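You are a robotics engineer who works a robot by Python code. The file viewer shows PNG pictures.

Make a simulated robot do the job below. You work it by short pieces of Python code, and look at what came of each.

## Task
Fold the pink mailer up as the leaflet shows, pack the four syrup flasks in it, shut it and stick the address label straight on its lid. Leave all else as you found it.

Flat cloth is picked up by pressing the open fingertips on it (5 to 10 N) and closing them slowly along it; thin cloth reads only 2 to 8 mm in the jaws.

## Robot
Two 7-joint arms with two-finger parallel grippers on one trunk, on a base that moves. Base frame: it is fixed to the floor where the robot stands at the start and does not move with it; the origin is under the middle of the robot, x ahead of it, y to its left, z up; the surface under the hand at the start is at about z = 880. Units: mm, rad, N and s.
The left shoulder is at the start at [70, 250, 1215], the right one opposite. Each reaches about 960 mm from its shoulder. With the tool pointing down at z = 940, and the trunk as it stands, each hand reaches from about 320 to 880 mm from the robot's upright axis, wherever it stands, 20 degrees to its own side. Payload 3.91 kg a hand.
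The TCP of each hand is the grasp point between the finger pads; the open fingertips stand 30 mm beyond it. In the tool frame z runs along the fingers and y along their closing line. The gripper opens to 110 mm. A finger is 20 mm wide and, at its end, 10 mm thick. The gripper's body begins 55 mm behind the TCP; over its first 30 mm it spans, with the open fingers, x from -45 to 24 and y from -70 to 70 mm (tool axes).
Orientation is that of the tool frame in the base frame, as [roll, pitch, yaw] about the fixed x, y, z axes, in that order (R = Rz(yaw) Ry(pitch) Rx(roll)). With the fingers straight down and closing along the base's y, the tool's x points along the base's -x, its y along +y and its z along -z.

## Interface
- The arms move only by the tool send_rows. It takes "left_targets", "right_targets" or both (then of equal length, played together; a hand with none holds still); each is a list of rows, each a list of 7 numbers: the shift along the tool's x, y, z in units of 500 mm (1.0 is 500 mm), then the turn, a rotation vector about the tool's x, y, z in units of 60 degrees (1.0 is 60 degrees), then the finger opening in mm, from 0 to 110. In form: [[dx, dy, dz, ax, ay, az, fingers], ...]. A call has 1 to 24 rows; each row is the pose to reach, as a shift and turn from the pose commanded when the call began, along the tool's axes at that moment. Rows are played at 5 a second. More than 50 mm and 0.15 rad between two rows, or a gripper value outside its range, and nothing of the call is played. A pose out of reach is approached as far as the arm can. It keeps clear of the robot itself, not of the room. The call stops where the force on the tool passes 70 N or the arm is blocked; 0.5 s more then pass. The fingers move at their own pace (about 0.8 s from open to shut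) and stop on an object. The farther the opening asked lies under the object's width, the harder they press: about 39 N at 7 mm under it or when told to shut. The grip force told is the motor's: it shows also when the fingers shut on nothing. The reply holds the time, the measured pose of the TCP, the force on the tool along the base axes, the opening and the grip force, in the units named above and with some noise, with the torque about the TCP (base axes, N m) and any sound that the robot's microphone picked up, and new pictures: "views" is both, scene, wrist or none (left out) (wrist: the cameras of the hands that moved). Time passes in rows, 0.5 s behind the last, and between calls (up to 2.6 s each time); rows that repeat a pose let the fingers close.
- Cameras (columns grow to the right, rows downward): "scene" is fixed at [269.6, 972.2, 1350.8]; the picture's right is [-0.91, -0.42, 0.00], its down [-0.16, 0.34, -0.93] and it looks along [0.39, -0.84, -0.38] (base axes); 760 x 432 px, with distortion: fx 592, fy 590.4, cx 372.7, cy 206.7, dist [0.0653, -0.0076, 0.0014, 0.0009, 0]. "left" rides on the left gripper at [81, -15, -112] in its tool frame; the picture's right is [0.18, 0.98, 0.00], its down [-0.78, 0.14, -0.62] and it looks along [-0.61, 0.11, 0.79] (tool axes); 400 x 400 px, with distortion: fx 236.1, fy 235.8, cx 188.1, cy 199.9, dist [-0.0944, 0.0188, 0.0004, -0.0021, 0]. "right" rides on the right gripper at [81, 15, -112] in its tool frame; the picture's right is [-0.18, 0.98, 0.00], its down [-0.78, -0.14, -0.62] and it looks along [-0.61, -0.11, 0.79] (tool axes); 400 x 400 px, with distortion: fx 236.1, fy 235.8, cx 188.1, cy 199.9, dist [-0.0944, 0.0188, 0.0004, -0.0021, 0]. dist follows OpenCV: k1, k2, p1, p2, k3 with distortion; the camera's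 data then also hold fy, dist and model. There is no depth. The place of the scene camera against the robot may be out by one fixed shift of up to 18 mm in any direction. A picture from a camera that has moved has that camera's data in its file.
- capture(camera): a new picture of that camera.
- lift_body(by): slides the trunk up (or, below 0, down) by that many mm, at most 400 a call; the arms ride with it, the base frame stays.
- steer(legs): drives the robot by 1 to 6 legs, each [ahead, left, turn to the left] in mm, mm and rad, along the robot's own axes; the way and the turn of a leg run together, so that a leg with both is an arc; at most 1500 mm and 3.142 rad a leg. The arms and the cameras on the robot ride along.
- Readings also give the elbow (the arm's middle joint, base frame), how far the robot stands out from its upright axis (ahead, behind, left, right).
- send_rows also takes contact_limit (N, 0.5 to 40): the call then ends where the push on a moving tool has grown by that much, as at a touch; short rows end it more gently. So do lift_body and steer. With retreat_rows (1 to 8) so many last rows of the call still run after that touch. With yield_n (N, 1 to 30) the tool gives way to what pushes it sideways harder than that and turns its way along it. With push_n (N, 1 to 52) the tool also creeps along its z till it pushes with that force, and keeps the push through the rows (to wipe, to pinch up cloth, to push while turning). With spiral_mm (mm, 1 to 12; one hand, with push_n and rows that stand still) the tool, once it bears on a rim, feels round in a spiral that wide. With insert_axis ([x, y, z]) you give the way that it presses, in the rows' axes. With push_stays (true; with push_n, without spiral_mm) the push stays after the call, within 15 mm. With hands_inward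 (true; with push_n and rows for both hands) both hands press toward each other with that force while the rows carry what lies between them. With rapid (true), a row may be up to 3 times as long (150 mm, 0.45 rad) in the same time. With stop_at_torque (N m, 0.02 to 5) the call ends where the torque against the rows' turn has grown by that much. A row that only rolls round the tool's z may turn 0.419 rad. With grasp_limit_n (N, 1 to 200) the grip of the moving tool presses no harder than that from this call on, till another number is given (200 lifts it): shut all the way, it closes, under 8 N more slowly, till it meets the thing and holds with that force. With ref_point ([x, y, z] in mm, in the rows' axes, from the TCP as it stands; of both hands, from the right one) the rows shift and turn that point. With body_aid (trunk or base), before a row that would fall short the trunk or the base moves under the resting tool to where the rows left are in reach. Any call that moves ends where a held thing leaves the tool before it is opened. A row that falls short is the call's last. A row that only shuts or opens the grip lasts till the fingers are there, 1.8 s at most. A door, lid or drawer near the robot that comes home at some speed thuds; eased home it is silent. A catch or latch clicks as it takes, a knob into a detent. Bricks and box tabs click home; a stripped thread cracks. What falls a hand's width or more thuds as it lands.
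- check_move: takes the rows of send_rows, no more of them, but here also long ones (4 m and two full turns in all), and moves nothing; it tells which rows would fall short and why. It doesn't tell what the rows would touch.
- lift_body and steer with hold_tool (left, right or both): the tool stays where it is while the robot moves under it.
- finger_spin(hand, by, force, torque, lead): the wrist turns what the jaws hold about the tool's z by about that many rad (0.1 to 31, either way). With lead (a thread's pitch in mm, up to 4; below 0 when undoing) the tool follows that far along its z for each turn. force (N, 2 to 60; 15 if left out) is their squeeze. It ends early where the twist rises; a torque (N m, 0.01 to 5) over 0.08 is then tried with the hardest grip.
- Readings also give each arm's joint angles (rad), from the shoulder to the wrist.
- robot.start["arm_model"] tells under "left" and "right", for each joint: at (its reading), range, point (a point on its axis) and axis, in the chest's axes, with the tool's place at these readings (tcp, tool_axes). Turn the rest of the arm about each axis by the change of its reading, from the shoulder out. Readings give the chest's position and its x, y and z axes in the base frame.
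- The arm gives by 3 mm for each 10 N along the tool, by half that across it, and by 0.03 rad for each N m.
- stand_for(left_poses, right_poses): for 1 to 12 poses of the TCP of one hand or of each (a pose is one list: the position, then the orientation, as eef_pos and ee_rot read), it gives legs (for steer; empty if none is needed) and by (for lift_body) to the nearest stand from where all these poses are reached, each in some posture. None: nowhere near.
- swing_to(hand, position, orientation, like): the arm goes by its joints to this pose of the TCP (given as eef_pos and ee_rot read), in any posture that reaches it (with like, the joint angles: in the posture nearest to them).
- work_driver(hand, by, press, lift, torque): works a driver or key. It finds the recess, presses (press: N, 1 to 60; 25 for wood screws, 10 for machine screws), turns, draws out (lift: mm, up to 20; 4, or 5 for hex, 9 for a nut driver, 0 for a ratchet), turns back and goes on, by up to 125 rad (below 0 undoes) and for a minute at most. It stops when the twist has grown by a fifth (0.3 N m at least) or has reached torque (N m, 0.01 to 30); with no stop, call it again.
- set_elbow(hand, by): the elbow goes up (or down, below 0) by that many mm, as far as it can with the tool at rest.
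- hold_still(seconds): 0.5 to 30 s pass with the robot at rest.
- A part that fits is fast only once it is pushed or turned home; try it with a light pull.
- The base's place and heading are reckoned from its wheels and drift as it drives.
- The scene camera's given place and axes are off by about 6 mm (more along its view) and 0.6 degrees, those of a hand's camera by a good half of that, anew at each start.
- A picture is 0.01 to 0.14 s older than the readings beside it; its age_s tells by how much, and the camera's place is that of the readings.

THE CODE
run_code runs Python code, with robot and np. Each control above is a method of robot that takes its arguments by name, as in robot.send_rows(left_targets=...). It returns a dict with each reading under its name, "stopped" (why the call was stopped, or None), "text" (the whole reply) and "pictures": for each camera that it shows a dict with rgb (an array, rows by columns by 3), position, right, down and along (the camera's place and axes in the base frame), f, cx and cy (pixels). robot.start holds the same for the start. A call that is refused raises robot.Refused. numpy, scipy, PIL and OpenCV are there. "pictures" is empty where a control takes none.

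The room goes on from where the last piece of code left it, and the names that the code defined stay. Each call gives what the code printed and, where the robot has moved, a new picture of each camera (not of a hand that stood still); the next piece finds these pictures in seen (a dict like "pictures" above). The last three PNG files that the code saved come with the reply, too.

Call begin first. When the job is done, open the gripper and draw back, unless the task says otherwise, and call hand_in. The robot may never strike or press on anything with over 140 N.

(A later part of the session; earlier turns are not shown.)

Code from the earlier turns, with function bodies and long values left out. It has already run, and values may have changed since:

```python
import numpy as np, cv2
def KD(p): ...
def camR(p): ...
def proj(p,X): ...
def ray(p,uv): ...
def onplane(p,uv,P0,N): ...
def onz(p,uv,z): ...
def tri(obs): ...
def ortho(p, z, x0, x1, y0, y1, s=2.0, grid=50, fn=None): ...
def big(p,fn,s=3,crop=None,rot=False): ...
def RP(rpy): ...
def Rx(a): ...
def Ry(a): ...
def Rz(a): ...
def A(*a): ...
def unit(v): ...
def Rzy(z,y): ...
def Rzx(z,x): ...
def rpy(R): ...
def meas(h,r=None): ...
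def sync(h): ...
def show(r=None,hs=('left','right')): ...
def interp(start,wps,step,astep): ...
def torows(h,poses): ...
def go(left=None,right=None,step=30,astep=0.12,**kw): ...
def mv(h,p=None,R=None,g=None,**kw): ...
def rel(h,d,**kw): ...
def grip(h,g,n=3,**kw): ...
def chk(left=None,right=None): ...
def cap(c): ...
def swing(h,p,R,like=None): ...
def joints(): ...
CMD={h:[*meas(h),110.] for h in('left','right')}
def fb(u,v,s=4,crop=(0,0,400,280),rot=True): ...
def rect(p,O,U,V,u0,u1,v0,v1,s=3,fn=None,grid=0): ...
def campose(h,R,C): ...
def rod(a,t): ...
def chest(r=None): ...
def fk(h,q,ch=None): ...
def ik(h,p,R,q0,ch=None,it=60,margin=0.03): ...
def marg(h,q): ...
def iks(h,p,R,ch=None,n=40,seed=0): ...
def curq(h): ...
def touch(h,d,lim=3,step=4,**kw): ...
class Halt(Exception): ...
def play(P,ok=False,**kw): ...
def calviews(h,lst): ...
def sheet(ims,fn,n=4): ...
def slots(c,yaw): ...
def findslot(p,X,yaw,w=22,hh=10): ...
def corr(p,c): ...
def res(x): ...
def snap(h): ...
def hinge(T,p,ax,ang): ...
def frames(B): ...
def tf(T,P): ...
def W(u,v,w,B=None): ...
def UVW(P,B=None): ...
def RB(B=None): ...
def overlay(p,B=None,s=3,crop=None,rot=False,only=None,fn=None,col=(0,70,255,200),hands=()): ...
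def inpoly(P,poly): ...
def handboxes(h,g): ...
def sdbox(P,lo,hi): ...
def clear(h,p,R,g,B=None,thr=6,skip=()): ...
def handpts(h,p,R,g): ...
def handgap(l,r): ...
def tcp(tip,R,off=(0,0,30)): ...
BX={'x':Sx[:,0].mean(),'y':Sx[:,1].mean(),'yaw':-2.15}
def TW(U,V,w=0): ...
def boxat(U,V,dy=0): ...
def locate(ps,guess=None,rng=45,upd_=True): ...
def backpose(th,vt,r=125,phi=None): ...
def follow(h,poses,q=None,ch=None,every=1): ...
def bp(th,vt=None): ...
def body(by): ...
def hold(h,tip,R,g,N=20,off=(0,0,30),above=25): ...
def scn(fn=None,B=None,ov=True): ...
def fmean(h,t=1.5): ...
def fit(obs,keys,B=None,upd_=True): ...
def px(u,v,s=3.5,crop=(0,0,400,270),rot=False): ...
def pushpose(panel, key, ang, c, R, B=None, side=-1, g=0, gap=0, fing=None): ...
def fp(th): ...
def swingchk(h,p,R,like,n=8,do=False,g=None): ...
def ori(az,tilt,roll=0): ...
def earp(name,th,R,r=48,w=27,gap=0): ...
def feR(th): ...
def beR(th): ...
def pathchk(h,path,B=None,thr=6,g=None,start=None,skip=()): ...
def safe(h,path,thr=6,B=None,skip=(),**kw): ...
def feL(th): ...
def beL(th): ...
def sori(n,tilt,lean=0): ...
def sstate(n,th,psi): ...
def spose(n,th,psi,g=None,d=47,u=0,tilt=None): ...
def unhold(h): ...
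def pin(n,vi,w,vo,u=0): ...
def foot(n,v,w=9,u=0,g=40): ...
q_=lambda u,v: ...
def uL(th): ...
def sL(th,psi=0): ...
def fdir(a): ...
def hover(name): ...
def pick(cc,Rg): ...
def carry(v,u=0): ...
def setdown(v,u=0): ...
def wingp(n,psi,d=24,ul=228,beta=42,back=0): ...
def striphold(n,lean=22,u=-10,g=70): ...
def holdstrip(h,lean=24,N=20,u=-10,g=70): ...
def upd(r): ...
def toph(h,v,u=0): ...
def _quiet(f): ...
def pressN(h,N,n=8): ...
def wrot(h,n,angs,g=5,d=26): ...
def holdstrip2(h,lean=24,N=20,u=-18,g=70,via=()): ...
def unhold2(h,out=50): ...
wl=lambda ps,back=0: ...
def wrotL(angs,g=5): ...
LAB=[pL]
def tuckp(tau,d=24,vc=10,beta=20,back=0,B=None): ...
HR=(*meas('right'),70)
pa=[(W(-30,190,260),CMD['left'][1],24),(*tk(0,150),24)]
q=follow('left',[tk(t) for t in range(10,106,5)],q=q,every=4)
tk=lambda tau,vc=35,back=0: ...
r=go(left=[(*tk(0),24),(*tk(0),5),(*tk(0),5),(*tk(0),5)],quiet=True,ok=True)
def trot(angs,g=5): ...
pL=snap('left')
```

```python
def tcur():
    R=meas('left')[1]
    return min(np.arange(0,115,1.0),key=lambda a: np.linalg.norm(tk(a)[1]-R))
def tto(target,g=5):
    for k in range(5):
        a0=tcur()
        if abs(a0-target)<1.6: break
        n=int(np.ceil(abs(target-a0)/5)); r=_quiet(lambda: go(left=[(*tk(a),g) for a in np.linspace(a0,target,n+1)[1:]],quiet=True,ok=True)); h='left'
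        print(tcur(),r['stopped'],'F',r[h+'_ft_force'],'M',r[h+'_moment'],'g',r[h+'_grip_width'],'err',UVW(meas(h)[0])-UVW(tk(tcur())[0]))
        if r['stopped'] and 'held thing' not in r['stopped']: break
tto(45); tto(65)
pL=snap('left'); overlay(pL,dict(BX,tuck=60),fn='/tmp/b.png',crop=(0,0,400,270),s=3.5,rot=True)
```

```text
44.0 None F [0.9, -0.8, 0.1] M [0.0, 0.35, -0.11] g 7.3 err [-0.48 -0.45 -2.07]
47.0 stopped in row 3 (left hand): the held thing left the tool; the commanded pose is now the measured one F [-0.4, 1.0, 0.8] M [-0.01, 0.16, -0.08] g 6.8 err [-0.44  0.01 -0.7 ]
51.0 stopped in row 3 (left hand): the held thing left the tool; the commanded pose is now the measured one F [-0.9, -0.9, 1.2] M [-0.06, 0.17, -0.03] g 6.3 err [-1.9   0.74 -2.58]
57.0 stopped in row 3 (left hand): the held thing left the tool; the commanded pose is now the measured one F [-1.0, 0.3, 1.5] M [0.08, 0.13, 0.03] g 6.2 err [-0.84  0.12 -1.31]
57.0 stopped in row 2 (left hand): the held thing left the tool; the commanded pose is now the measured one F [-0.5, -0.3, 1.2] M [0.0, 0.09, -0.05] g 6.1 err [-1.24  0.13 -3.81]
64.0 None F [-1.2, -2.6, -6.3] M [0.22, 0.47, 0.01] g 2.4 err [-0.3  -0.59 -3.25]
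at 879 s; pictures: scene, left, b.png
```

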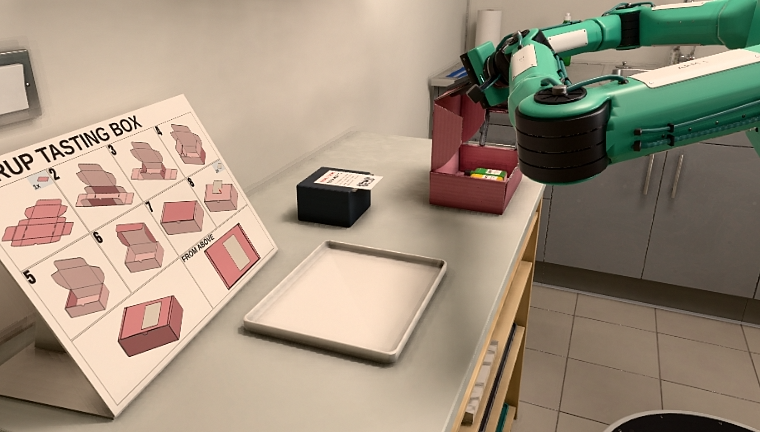

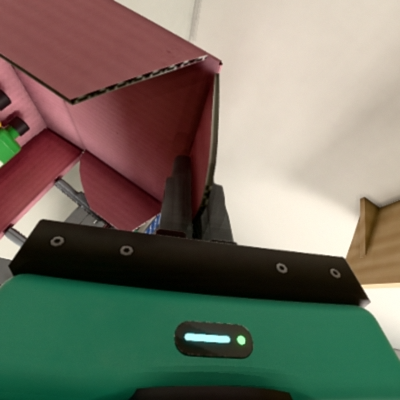

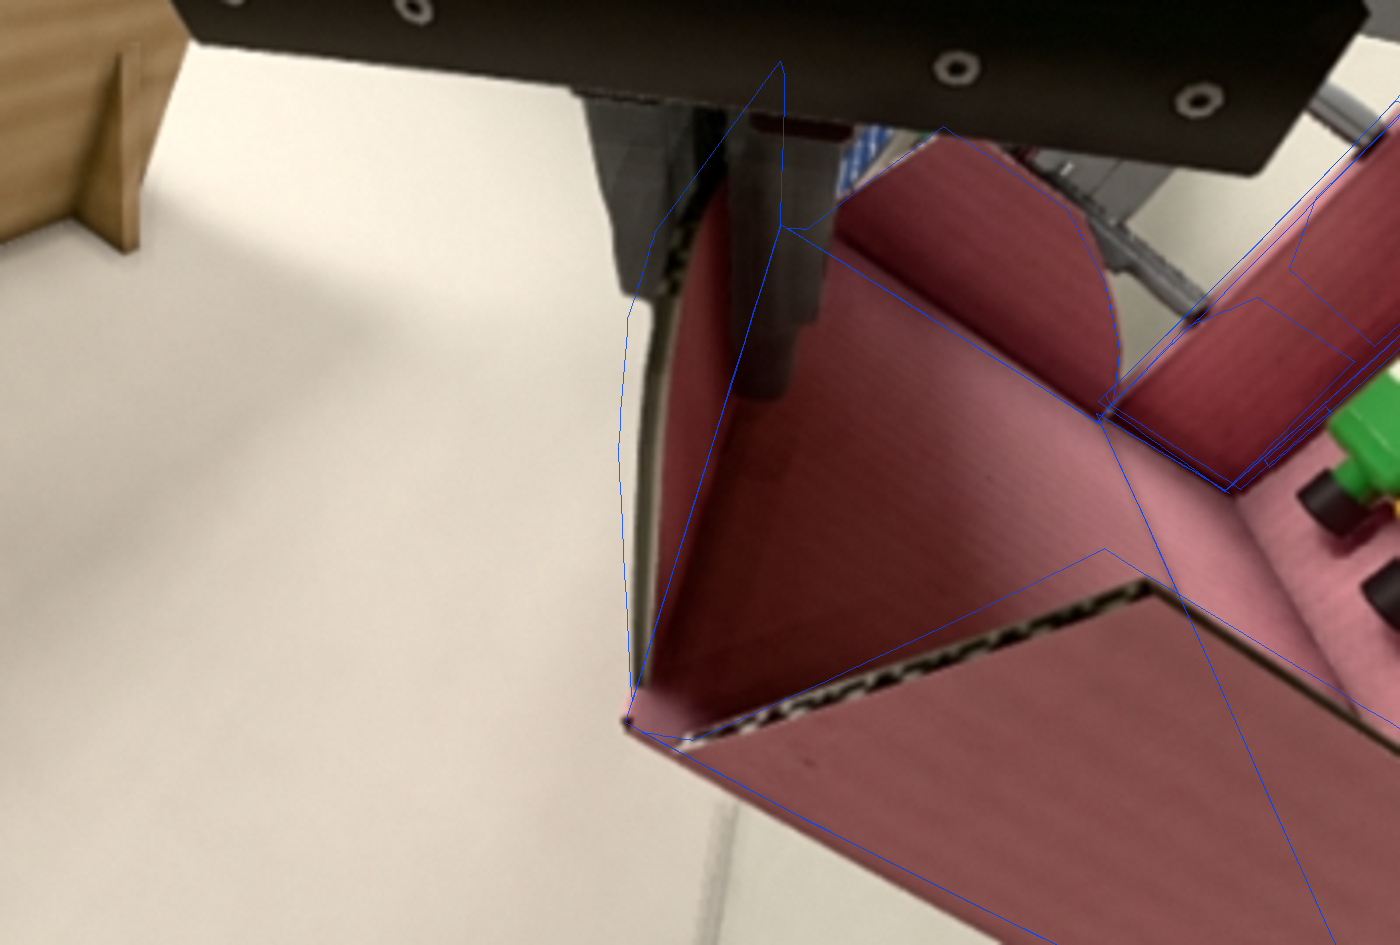

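```python
OFF=A(0,0,-2.5)
tk0=lambda tau,vc=35,back=0: tuckp(tau,d=24,vc=vc,beta=30,back=back)
tk=lambda tau,vc=35,back=0: (tk0(tau,vc,back)[0]+OFF,tk0(tau,vc,back)[1])
r=go(left=[(*tk(65),0)]*3,quiet=True,ok=True); print(r['stopped'],r['left_mean force'],r['left_moment'],r['left_grip_width'],r['left_finger_force'],UVW(meas('left')[0])-UVW(tk0(65)[0]),r['right_ft_force'])
tto(80,g=0)
```

```text
None [-1.25, -1.4, 0.14] [-0.07, 0.36, -0.25] 2.4 20.3 [ 1.81 -0.65 -2.98] [3.1, 1.8, 19.8]
80.0 None F [-1.9, 1.5, 0.2] M [0.0, 0.23, -0.33] g 2.4 err [-1.21  0.81 -0.15]
at 881 s; pictures: scene, left
```

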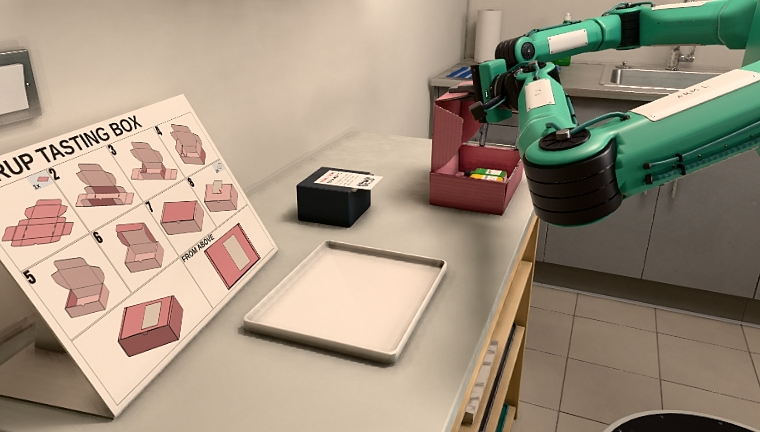

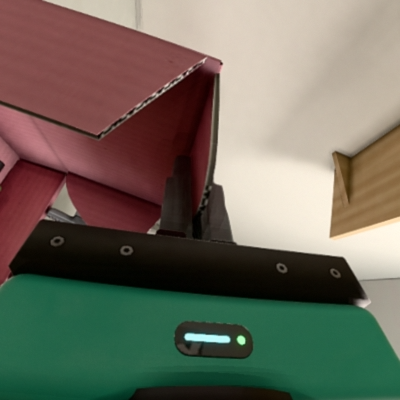

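```python
tto(97,g=0)
pL=snap('left'); overlay(pL,dict(BX,tuck=97),fn='/tmp/a.png',crop=(0,0,400,270),s=3.5,rot=True)
tto(75,g=0); tto(62,g=0)
r=go(left=[(*tk(62),26)]*3,quiet=True,ok=True); print(r['stopped'],r['left_mean force'])
pL=snap('left'); overlay(pL,dict(BX,tuck=60),fn='/tmp/b.png',crop=(0,0,400,270),s=3.5,rot=True)
```

```text
97.0 None F [-1.0, 4.2, 3.7] M [-0.05, -0.03, -0.23] g 2.4 err [0.01 0.81 2.08]
75.0 None F [-0.8, 2.6, 1.3] M [-0.06, 0.03, 0.0] g 2.4 err [-0.38  0.24 -0.05]
62.0 None F [-1.1, -0.1, -0.1] M [0.1, 0.13, 0.08] g 2.4 err [-0.71 -1.8  -0.86]
None [-0.12, -0.07, -0.36]
at 888 s; pictures: scene, left, a.png, b.png
```

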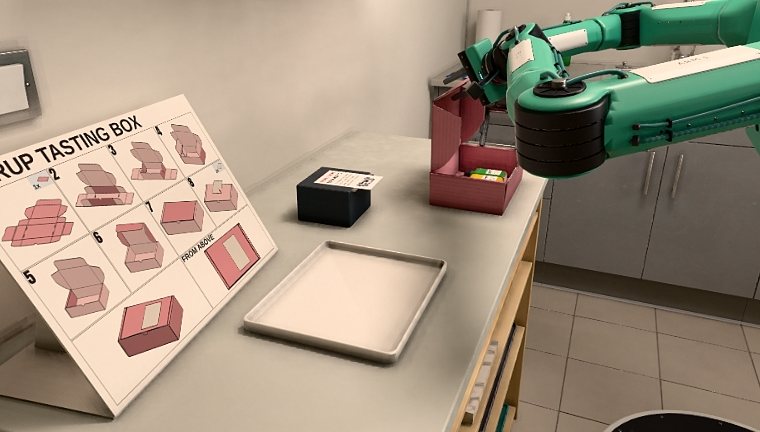

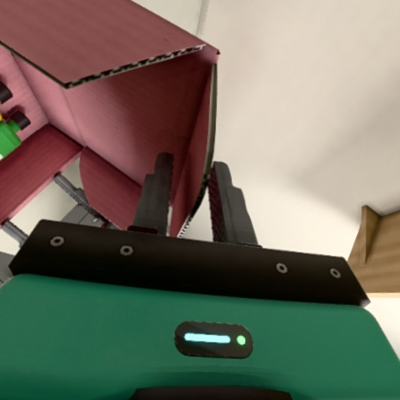

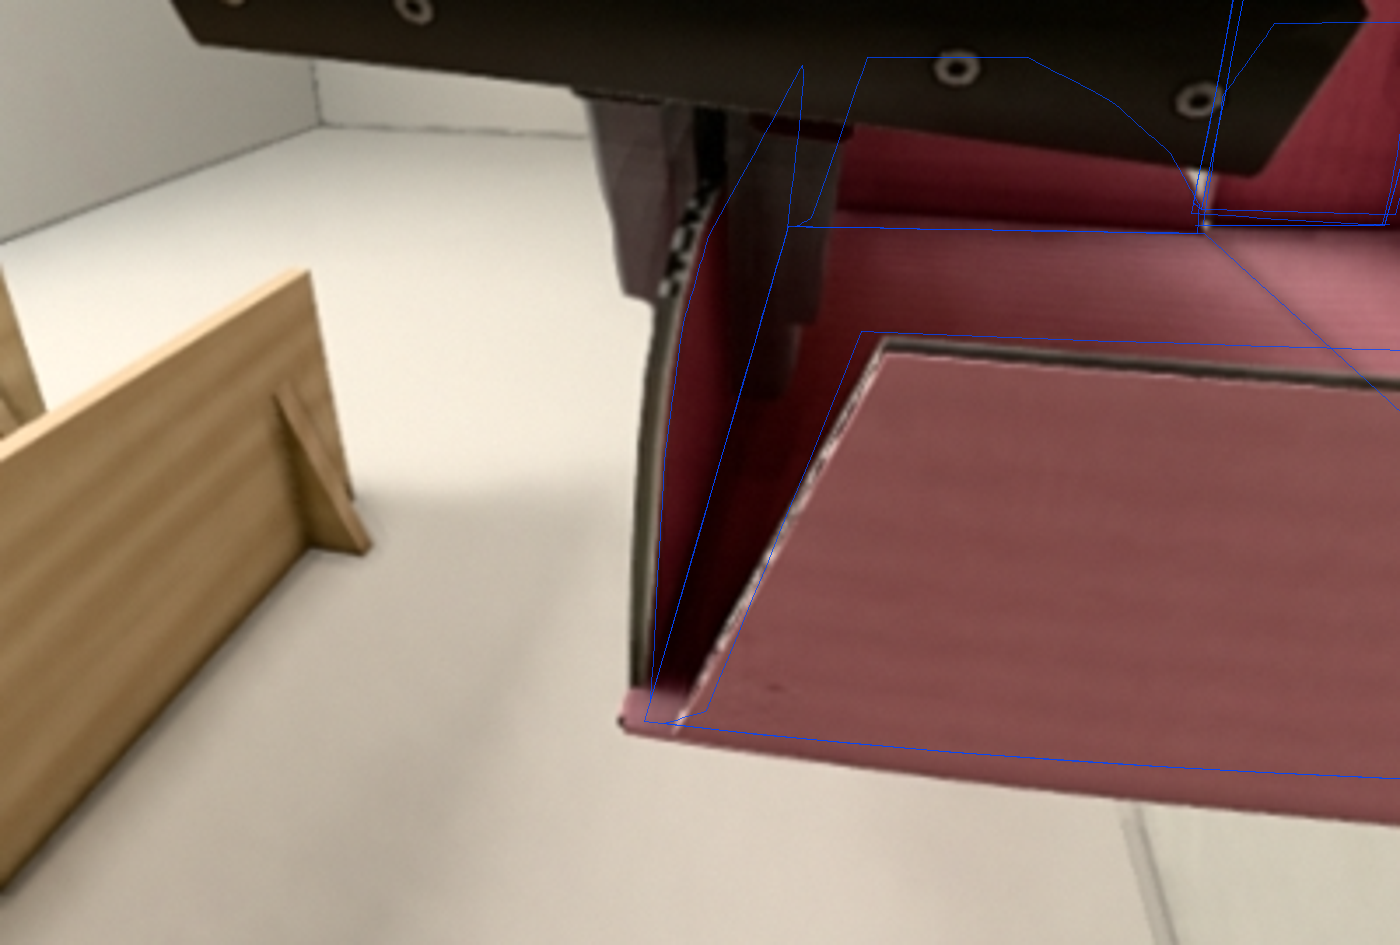

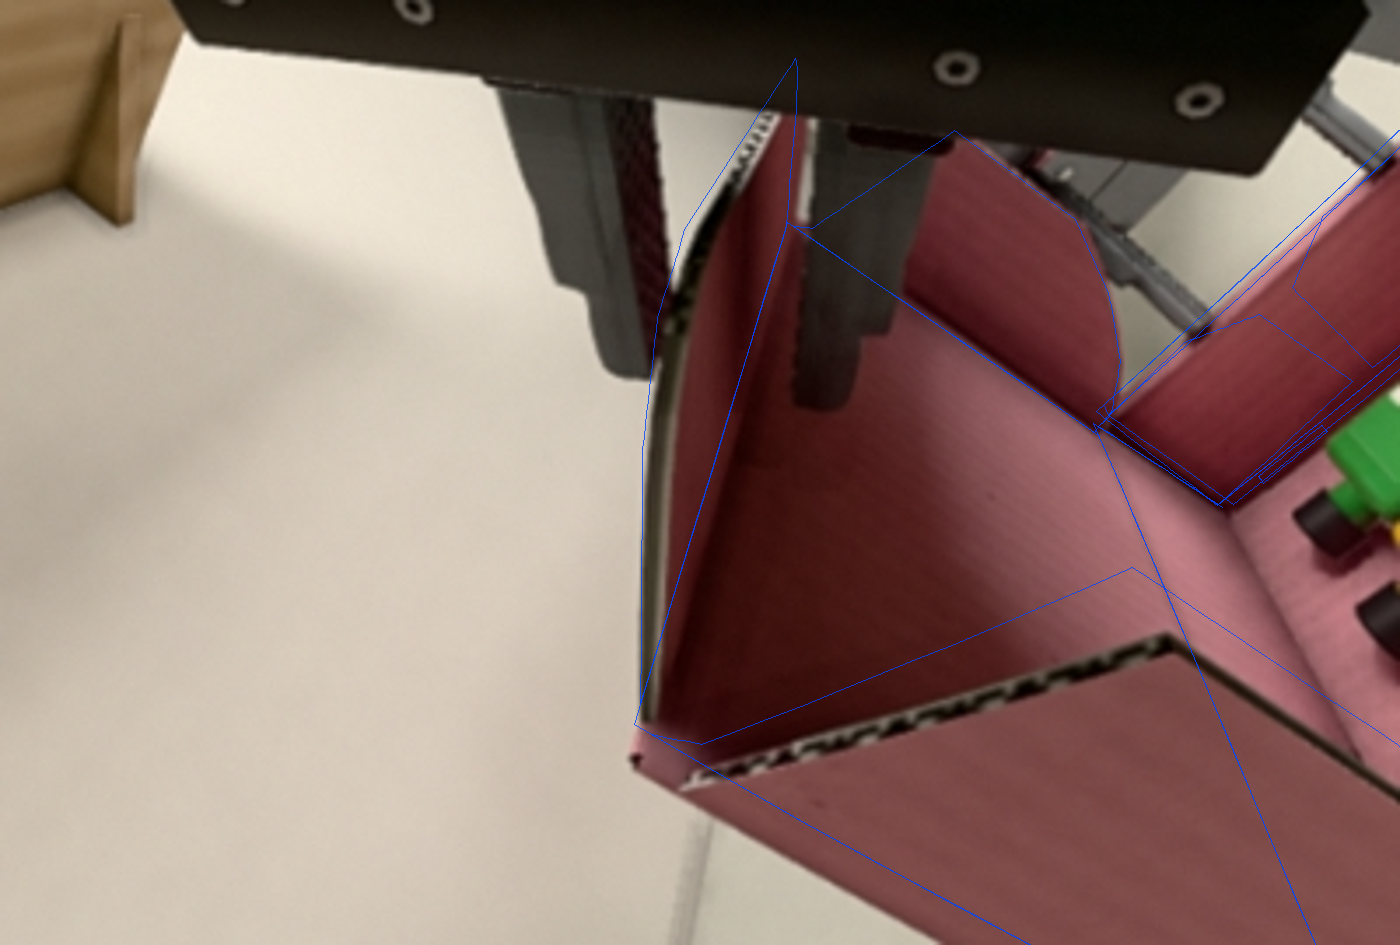

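```python
BX['tuck']=62
go(left=[(*tk(62,35,35),26),(*tk(62,35,80),26)],quiet=True); sync('left')
unhold2('right',70)
pa=[(W(-90,170,270),ori(-50,30),0)]
safe('left',pa)
safe('right',[(W(-90,-170,270),ori(50,30),0)])
pL=snap('left'); pR=snap('right')
overlay(pL,BX,fn='/tmp/a.png',crop=(0,0,400,270),s=3.5,rot=True); overlay(pR,BX,fn='/tmp/b.png',crop=(0,0,400,270),s=3.5,rot=True)
```

```text
at 896 s; pictures: scene, right, left, a.png, b.png
```

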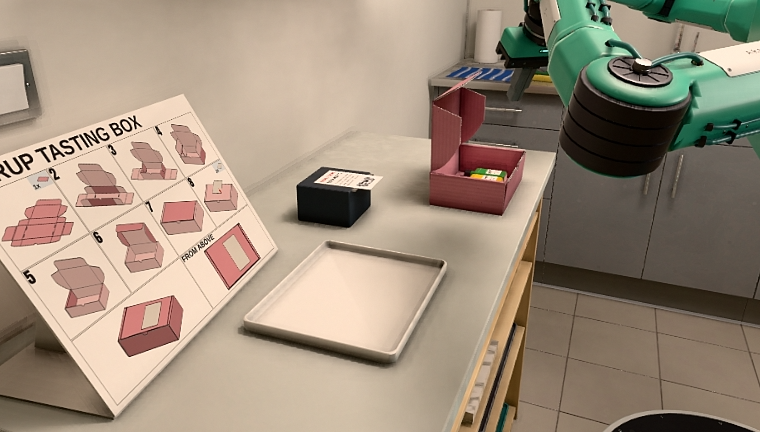

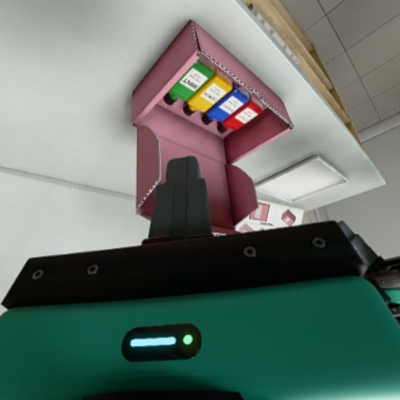

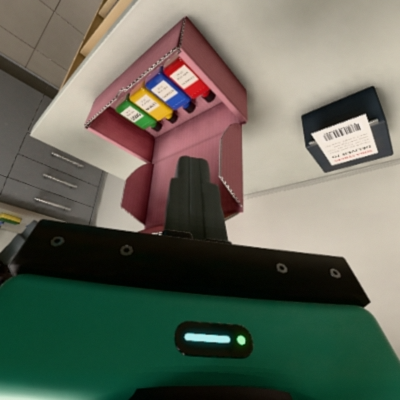

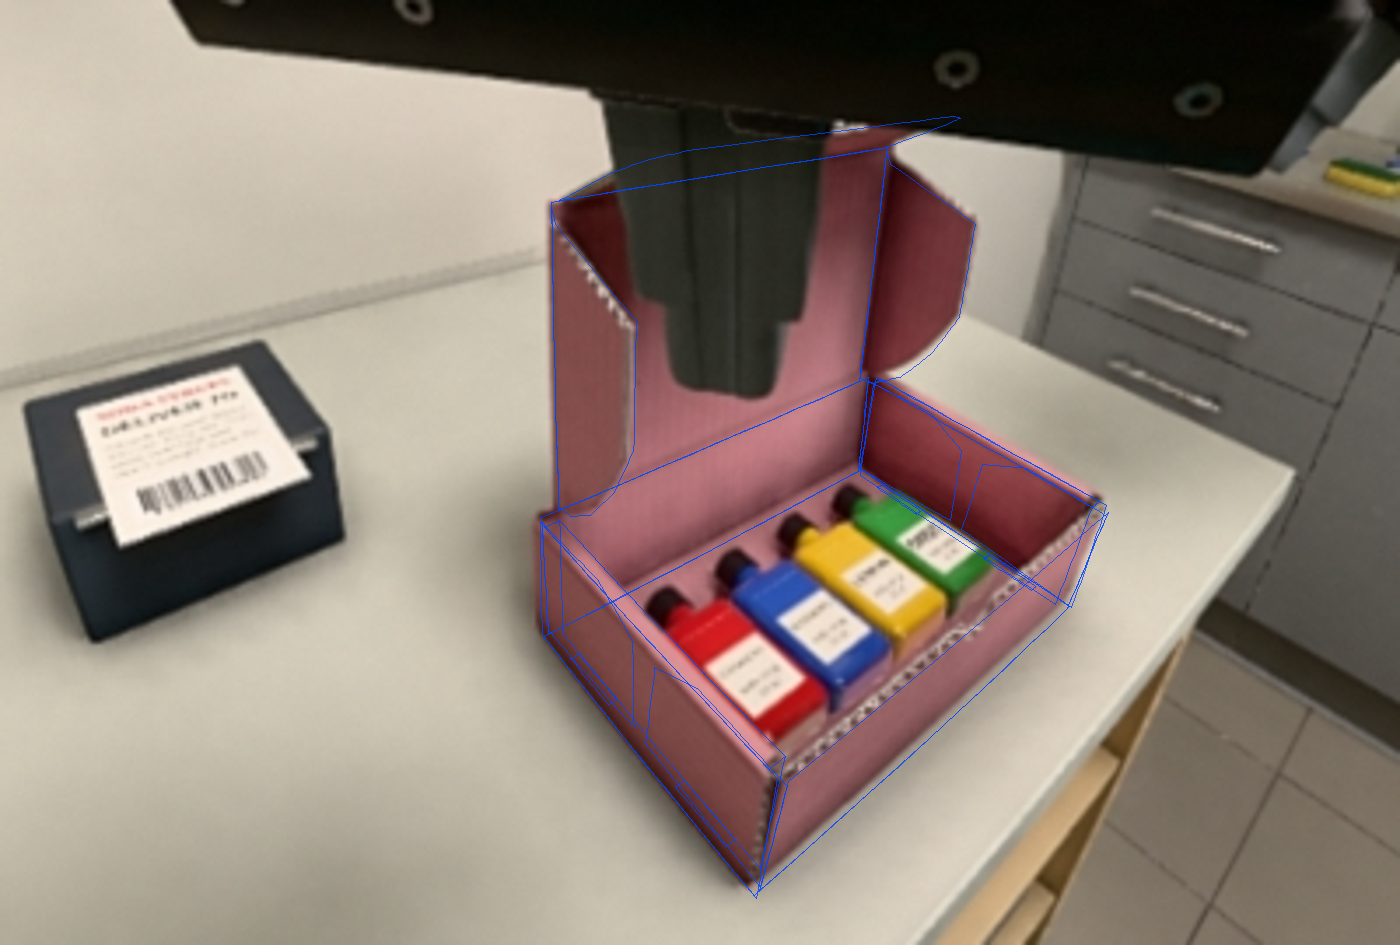

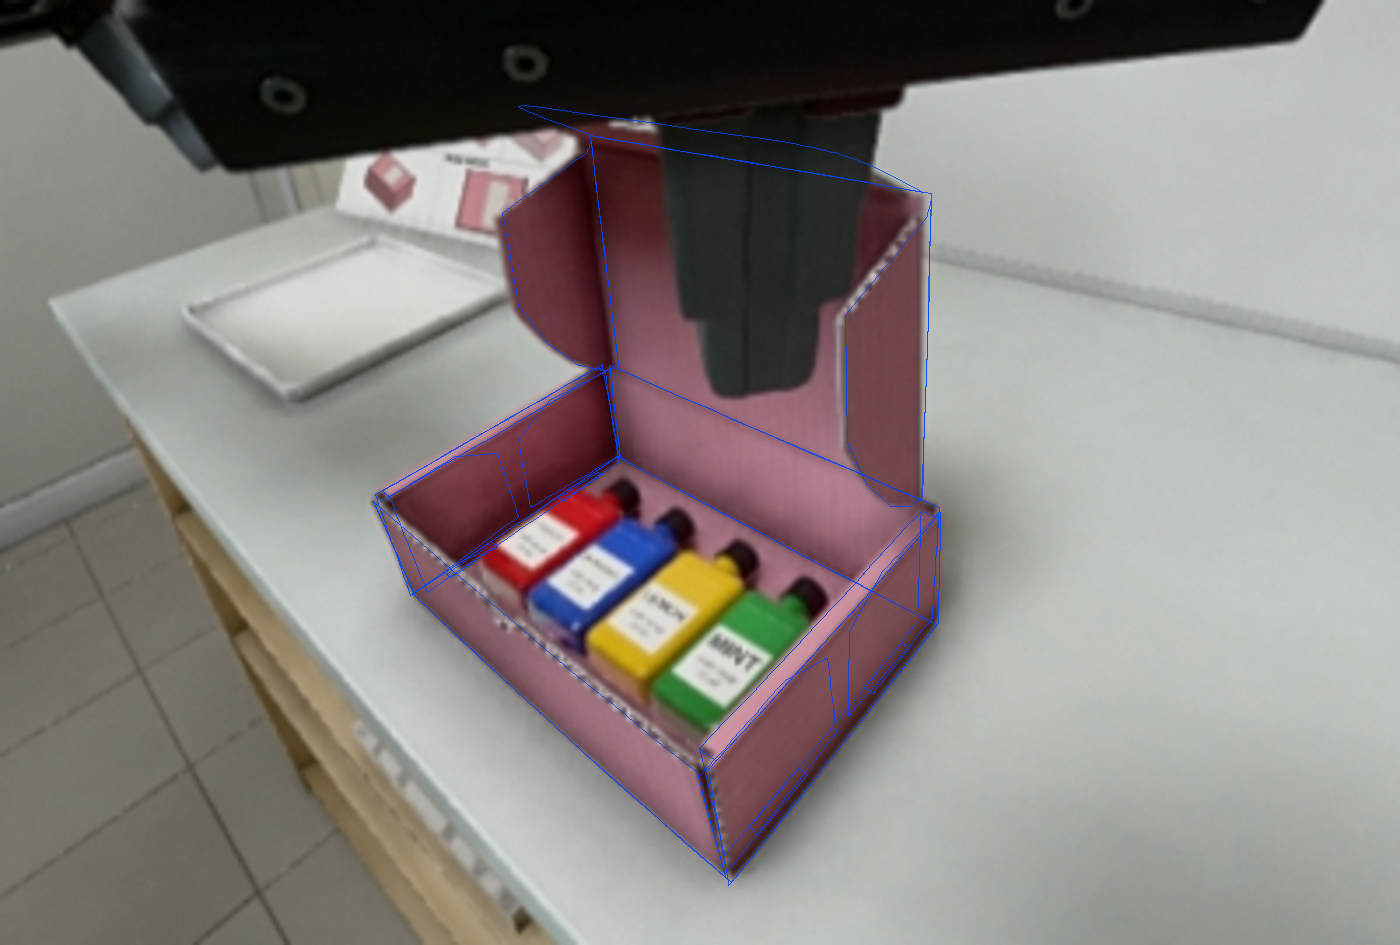

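```python
fit([(pL,'base',(-74.7,116),q_(752,886)),(pR,'base',(-74.7,-116),q_(729,879)),(pL,'base',(74.7,116),q_(539,630)),(pR,'base',(74.7,-116),q_(937,624)),(pR,'base',(-74.7,116),q_(413,594)),(pL,'base',(-74.7,-116),q_(1068,603))],['x','y','yaw'],upd_=False)
def lidgeo(phi,tau,B=None):
    B=B or BX; b=np.radians(B['back']); H=A(74.7+68*np.cos(b),1.2+68*np.sin(b)); p=np.radians(phi); t_=np.radians(tau)
    a=A(-np.cos(p),np.sin(p)); n=A(np.sin(p),np.cos(p)); C=H+146*a
    t=a*np.cos(t_)-n*np.sin(t_); m=n*np.cos(t_)+a*np.sin(t_)
    return H,a,n,C,t,m
def Bof(phi,tau): return dict(BX,lid=180-phi-BX['back'],tuck=tau)
def Rth(th,lean=0):
    t=np.radians(th); R=RB()@np.array([[0,np.cos(t),np.sin(t)],[1,0,0],[0,np.sin(t),-np.cos(t)]])
    return R@Ry(-lean)
def cornerp(phi,tau,th=None,sB=36,g=44,vc=0,gapA=0.0,lift=0):
    H,a,n,C,t,m=lidgeo(phi,tau); PB=C+sB*t+1.2*m
    hB=1.2+gapA-(PB-C)@n; th_c=np.degrees(np.arcsin(min(1,hB/g)))-phi
    if th is None: th=th_c
    R=Rth(th); y2=A(np.cos(np.radians(th)),np.sin(np.radians(th)))
    # outer corner of the finger touches first where the tuck rises to the front
    pen=max(0,(y2@m)*8); PB=PB+m*(pen+lift)
    return tcp(W(PB[0],vc,PB[1]),R,(0,-g/2,30)),R,g
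print('phi now',180-BX['back']-BX['lid'], UVW(tf(frames(BX)['lid'],[(142.7,0)])[0]),lidgeo(93,62)[0])
PH=[(93,62,0),(85,66,0),(75,68,0),(65,68,0),(55,68,3),(45,68,7),(38,68,None),(33,70,None),(33,85,None),(32,98,None),(26,98,None),(19,98,None)]
t_,RH_,g_=striphold('R',27,-18); PH_=tcp(W(-18,-122.5,71),RH_)
q=curq('left')
for ph,ta,th in PH:
    p_,R_,g_=cornerp(ph,ta,th); q,e=ik('left',p_,R_,q); H,a,n,C,t,m=lidgeo(ph,ta)
    print(ph,ta,'th %.0f'%np.degrees(np.arcsin((RB().T@R_)[0,2])),UVW(p_).round(),'tuck tip',(C+62*t).round(),'e%.3f m%.2f'%(e,marg('left',q)),clear('left',p_,R_,g_,Bof(ph,ta),thr=6),handgap((p_,R_,g_),(PH_,RH_,70)),'| holder',clear('right',PH_,RH_,70,Bof(ph,ta),thr=8,skip=('stripR','sideR','inR','feR','beR')))
```

```text
{'x': 563.2, 'y': -232.7, 'yaw': 1.6} res [ 0.75 -1.34 -1.01 -0.18 -0.94 -0.9  -0.54 -0.04 -1.01  0.81  0.05 -0.71]
phi now 92.83766592914387 [79.61 -0.   69.02] [79.61 69.02]
93 62 th 0 [ 81.   0. 268.] tuck tip [ 34. 247.] e0.000 m0.24 ['tuck/tip- -1'] (140, 'mot') | holder []
85 66 th 0 [ 56.  -0. 260.] tuck tip [  8. 235.] e0.000 m0.25 ['tuck/tip- -1'] (130, 'mot') | holder []
75 68 th 0 [ 28.  -0. 247.] tuck tip [-20. 218.] e0.000 m0.26 ['tuck/tip- -0'] (122, 'mot') | holder []
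65 68 th 0 [  4.   0. 231.] tuck tip [-44. 198.] e0.000 m0.27 ['tuck/tip- 0'] (116, 'mot') | holder []
55 68 th 3 [-19.   0. 213.] tuck tip [-65. 175.] e0.000 m0.31 ['lid/tip+ 4', 'tuck/tip- 0'] (113, 'mot') | holder ['wingR/tip- 7']
45 68 th 7 [-39.  -0. 192.] tuck tip [-81. 148.] e0.000 m0.35 ['lid/tip+ 1', 'tuck/tip- 0'] (105, 'mot') | holder ['wingR/tip- 7']
38 68 th 13 [-52.   0. 176.] tuck tip [-89. 128.] e0.000 m0.39 ['lid/tip+ 1', 'tuck/tip- 0'] (99, 'mot') | holder ['wingR/tip- 7']
33 70 th 19 [-61.   0. 163.] tuck tip [-92. 111.] e0.000 m0.41 ['lid/tip+ 1', 'tuck/tip- 0'] (97, 'mot') | holder ['wingR/tip- 7']
33 85 th 24 [-58.   0. 157.] tuck tip [-81. 100.] e0.000 m0.42 ['lid/tip+ 1', 'tuck/tip- 0'] (95, 'mot') | holder ['wingR/tip- 7']
32 98 th 25 [-53.   0. 151.] tuck tip [-69.  90.] e0.000 m0.44 ['lid/tip+ 1', 'tuck/tip- 0'] (91, 'mot') | holder ['wingR/tip- 7']
26 98 th 31 [-61.  -0. 136.] tuck tip [-71.  74.] e0.000 m0.44 ['lid/tip+ 1', 'tuck/tip- 0'] (90, 'mot') | holder ['wingR/tip+ 7']
19 98 th 38 [-68.   0. 119.] tuck tip [-70.  56.] e0.000 m0.42 ['lid/tip+ 1', 'tuck/tip- 0'] (94, 'mot') | holder ['wingR/tip+ 7']
at 896 s; pictures: none, as the robot has not moved
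```

```python
BX.update(x=563.0,y=-232.7,yaw=1.7)
def holdstrip3(h,lean=27,N=20,u=-18,v=122.5,w=70,g=70,via=()):
    s_=1 if h=='left' else -1; R_=ori(-90*s_,lean); P=tcp(W(u,s_*v,w),R_); z=R_[:,2]
    safe(h,list(via)+[(P+A(0,0,10)-z*50,R_,g)]); go(**{h:[(P+A(0,0,11),R_,g)]},quiet=True); sync(h)
    go(**{h:[(P+A(0,0,8),R_,g)]},quiet=True)
    r=_quiet(lambda: go(**{h:[(P+A(0,0,-7),R_,g)]},step=2,contact_limit=3,quiet=True))
    if not r['stopped']: raise Halt('no touch')
    print('touch tip',UVW(meas(h)[0]+meas(h)[1][:,2]*30))
    ax=(CMD[h][1].T@unit(RB()@A(0,-0.2*s_,-1))).tolist()
    r=_quiet(lambda: go(**{h:[(None,None,None)]*5},push_n=N,push_stays=True,insert_axis=ax)); print('hold tip',UVW(meas(h)[0]+meas(h)[1][:,2]*30),r[h+'_ft_force'])
holdstrip3('right',via=[(W(-60,-200,210),ori(80,27),70)])
p_,R_,g_=cornerp(93,62,0)
safe('left',[(W(-20,80,320),Rth(10),44),(W(70,10,305),Rth(0),44),(p_+A(0,0,16),R_,44)])
pL=snap('left'); overlay(pL,BX,fn='/tmp/a.png',crop=(0,0,400,270),s=3.5,rot=True)
```

```text
touch tip [ -19.39 -121.57   66.57]
hold tip [ -20.14 -122.9    67.25] [0.1, -4.1, 21.3]
at 907 s; pictures: scene, right, left, a.png
```

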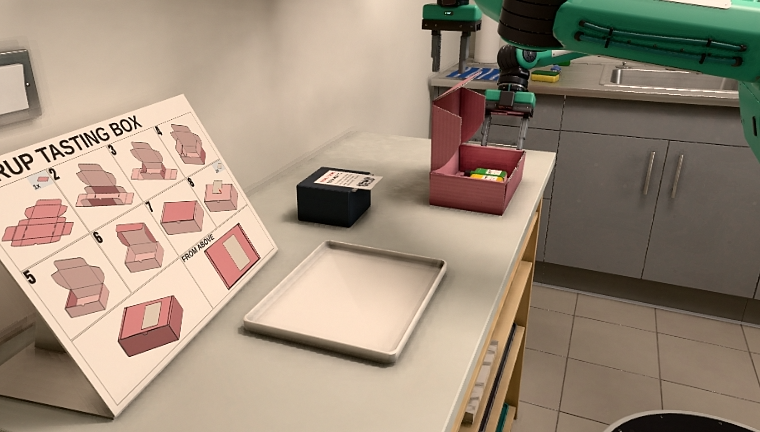

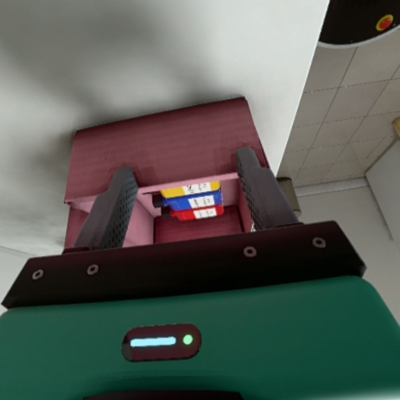

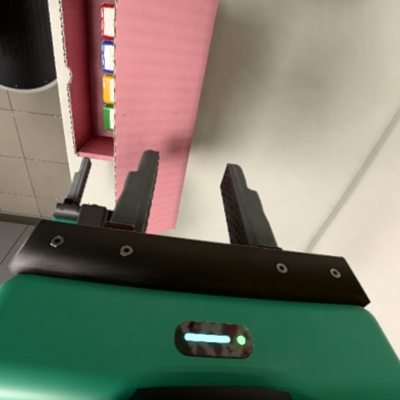

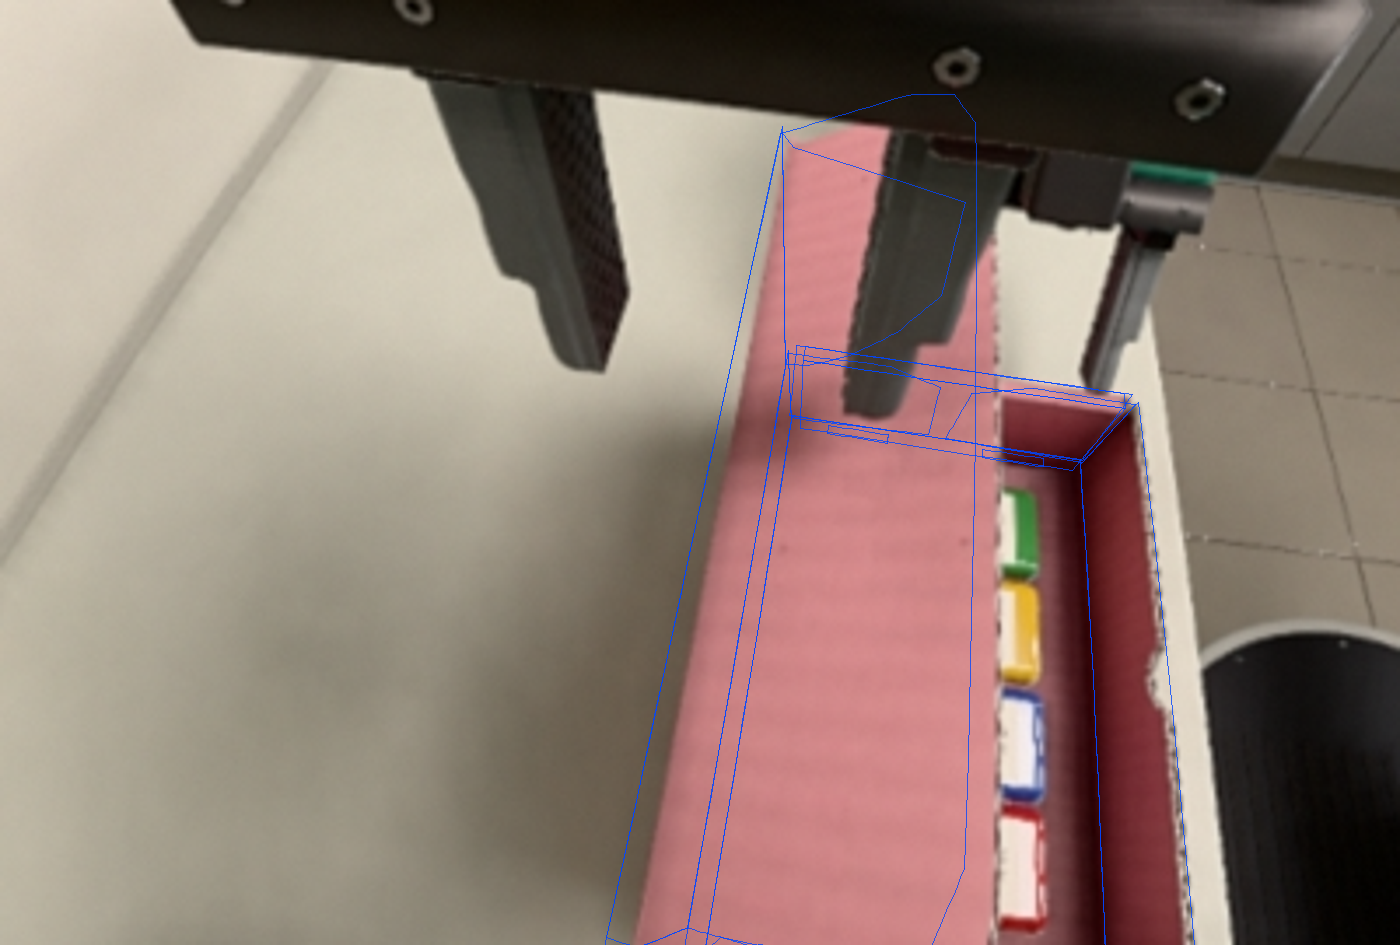

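```python
def cmove(seq,**kw):
    r=_quiet(lambda: go(left=[cornerp(*s) for s in seq],step=10,quiet=True,ok=True,**kw)); h='left'
    print(seq[-1],r['stopped'],'F',r[h+'_ft_force'],'M',r[h+'_moment'],'g',r[h+'_grip_width'],'err',UVW(meas(h)[0])-UVW(cornerp(*seq[-1])[0]),'| R',r['right_ft_force']); return r
cmove([(91,62,0),(88,64,0),(84,66,0),(80,67,0),(75,68,0)])
cmove([(70,68,0),(65,68,0),(60,68,1),(55,68,3)])
pL=snap('left'); overlay(pL,Bof(55,68),fn='/tmp/a.png',crop=(0,0,400,270),s=3.5,rot=True); scn('/tmp/b.png',B=Bof(55,68))
```

```text
(75, 68, 0) None F [0.6, 1.0, 1.2] M [0.02, 0.01, -0.02] g 44.3 err [ 0.35 -0.45  1.81] | R [0.7, -2.5, 20.8]
(55, 68, 3) None F [-0.7, 0.1, 2.4] M [-0.03, -0.01, 0.03] g 44.6 err [ 0.77 -0.06  2.2 ] | R [1.2, -3.3, 19.6]
at 912 s; pictures: scene, left, a.png, b.png
```

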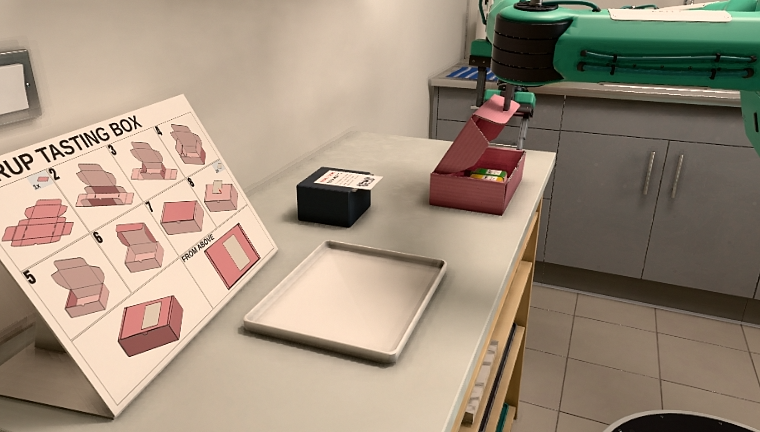

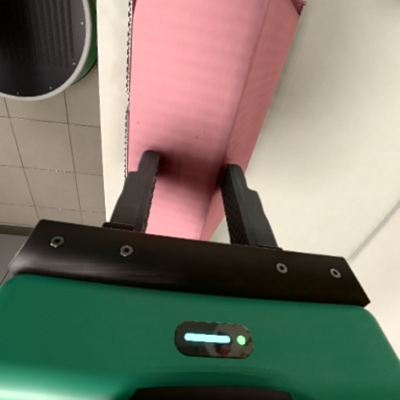

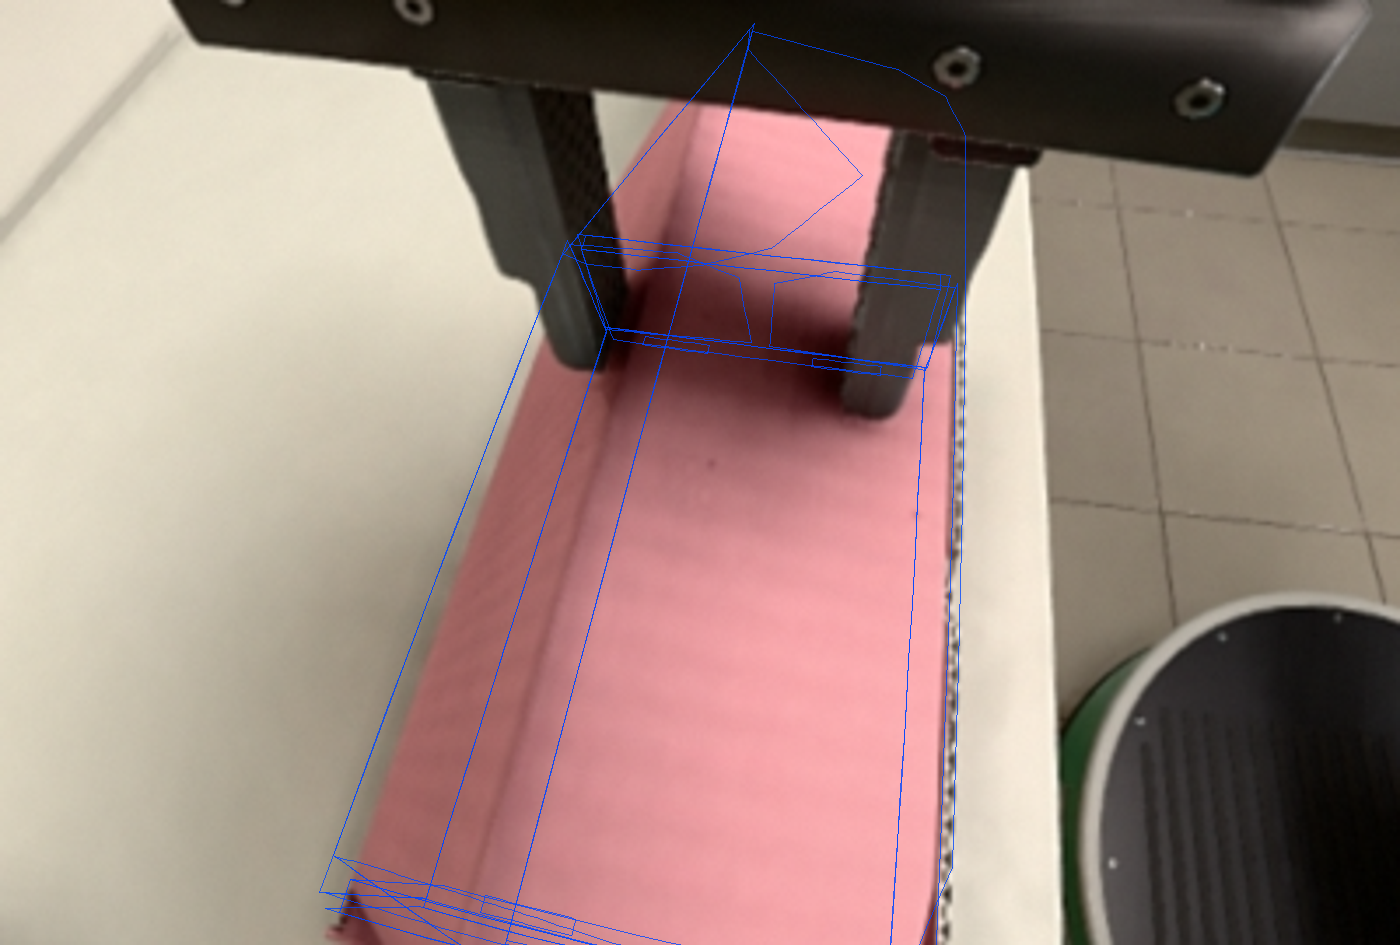

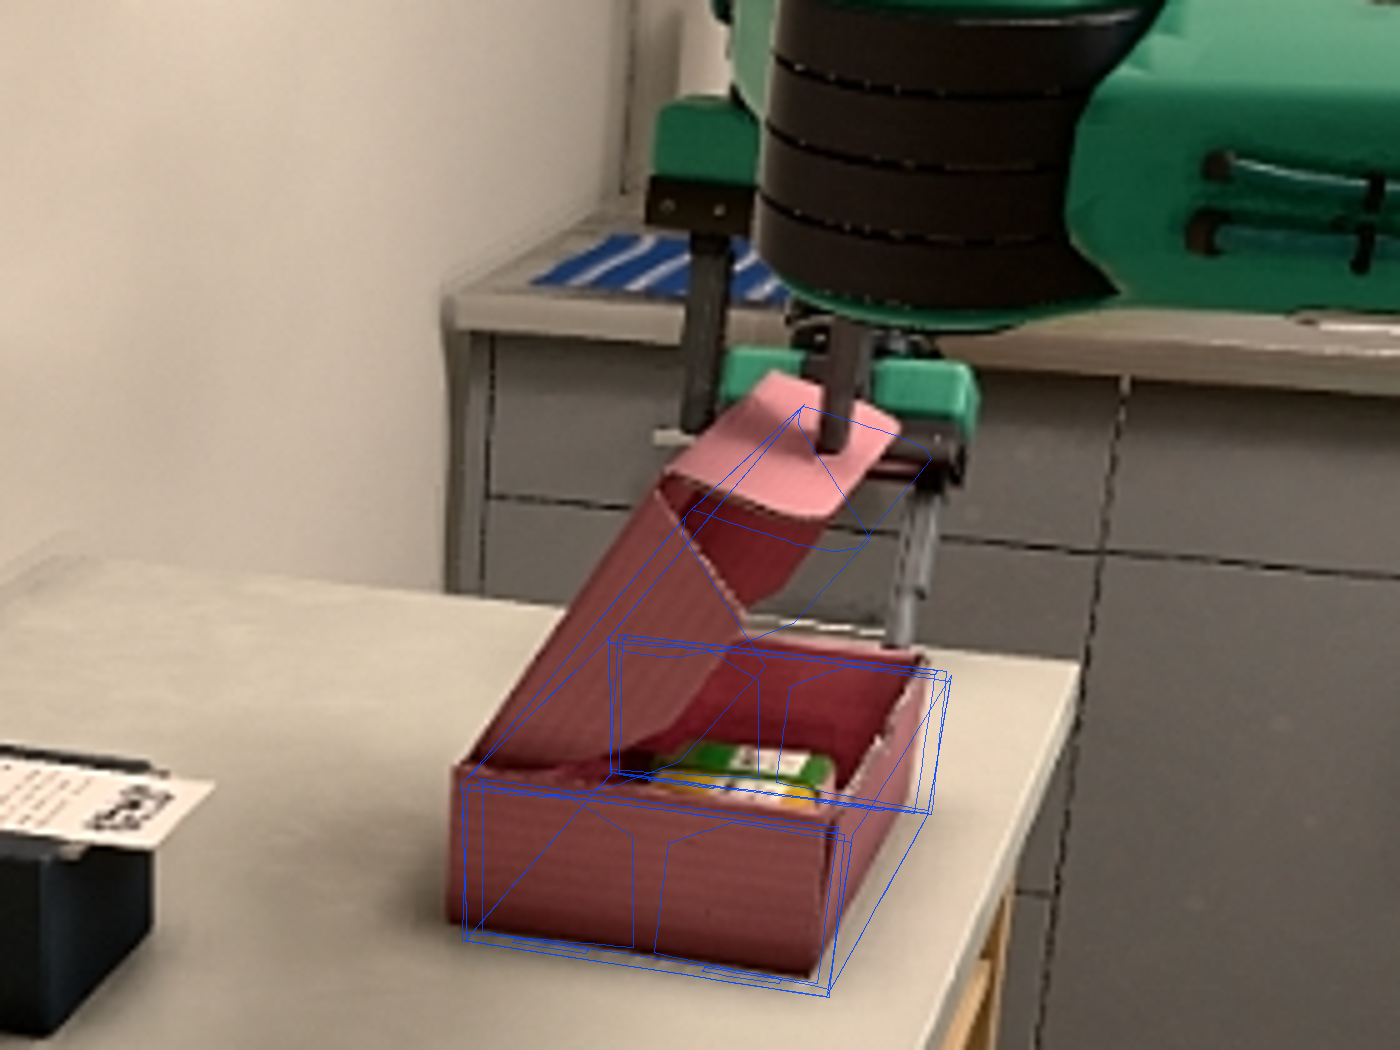

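```python
cmove([(50,68,5),(45,68,8),(40,69,None),(35,70,None)])
pL=snap('left'); overlay(pL,Bof(35,70),fn='/tmp/a.png',crop=(0,0,400,270),s=3.5,rot=True); scn('/tmp/b.png',B=Bof(35,70))
```

```text
(35, 70, None) None F [-1.1, 0.3, 2.4] M [-0.04, 0.07, 0.03] g 44.5 err [-0.59  0.13  2.4 ] | R [0.6, -2.9, 20.0]
at 915 s; pictures: scene, left, a.png, b.png
```

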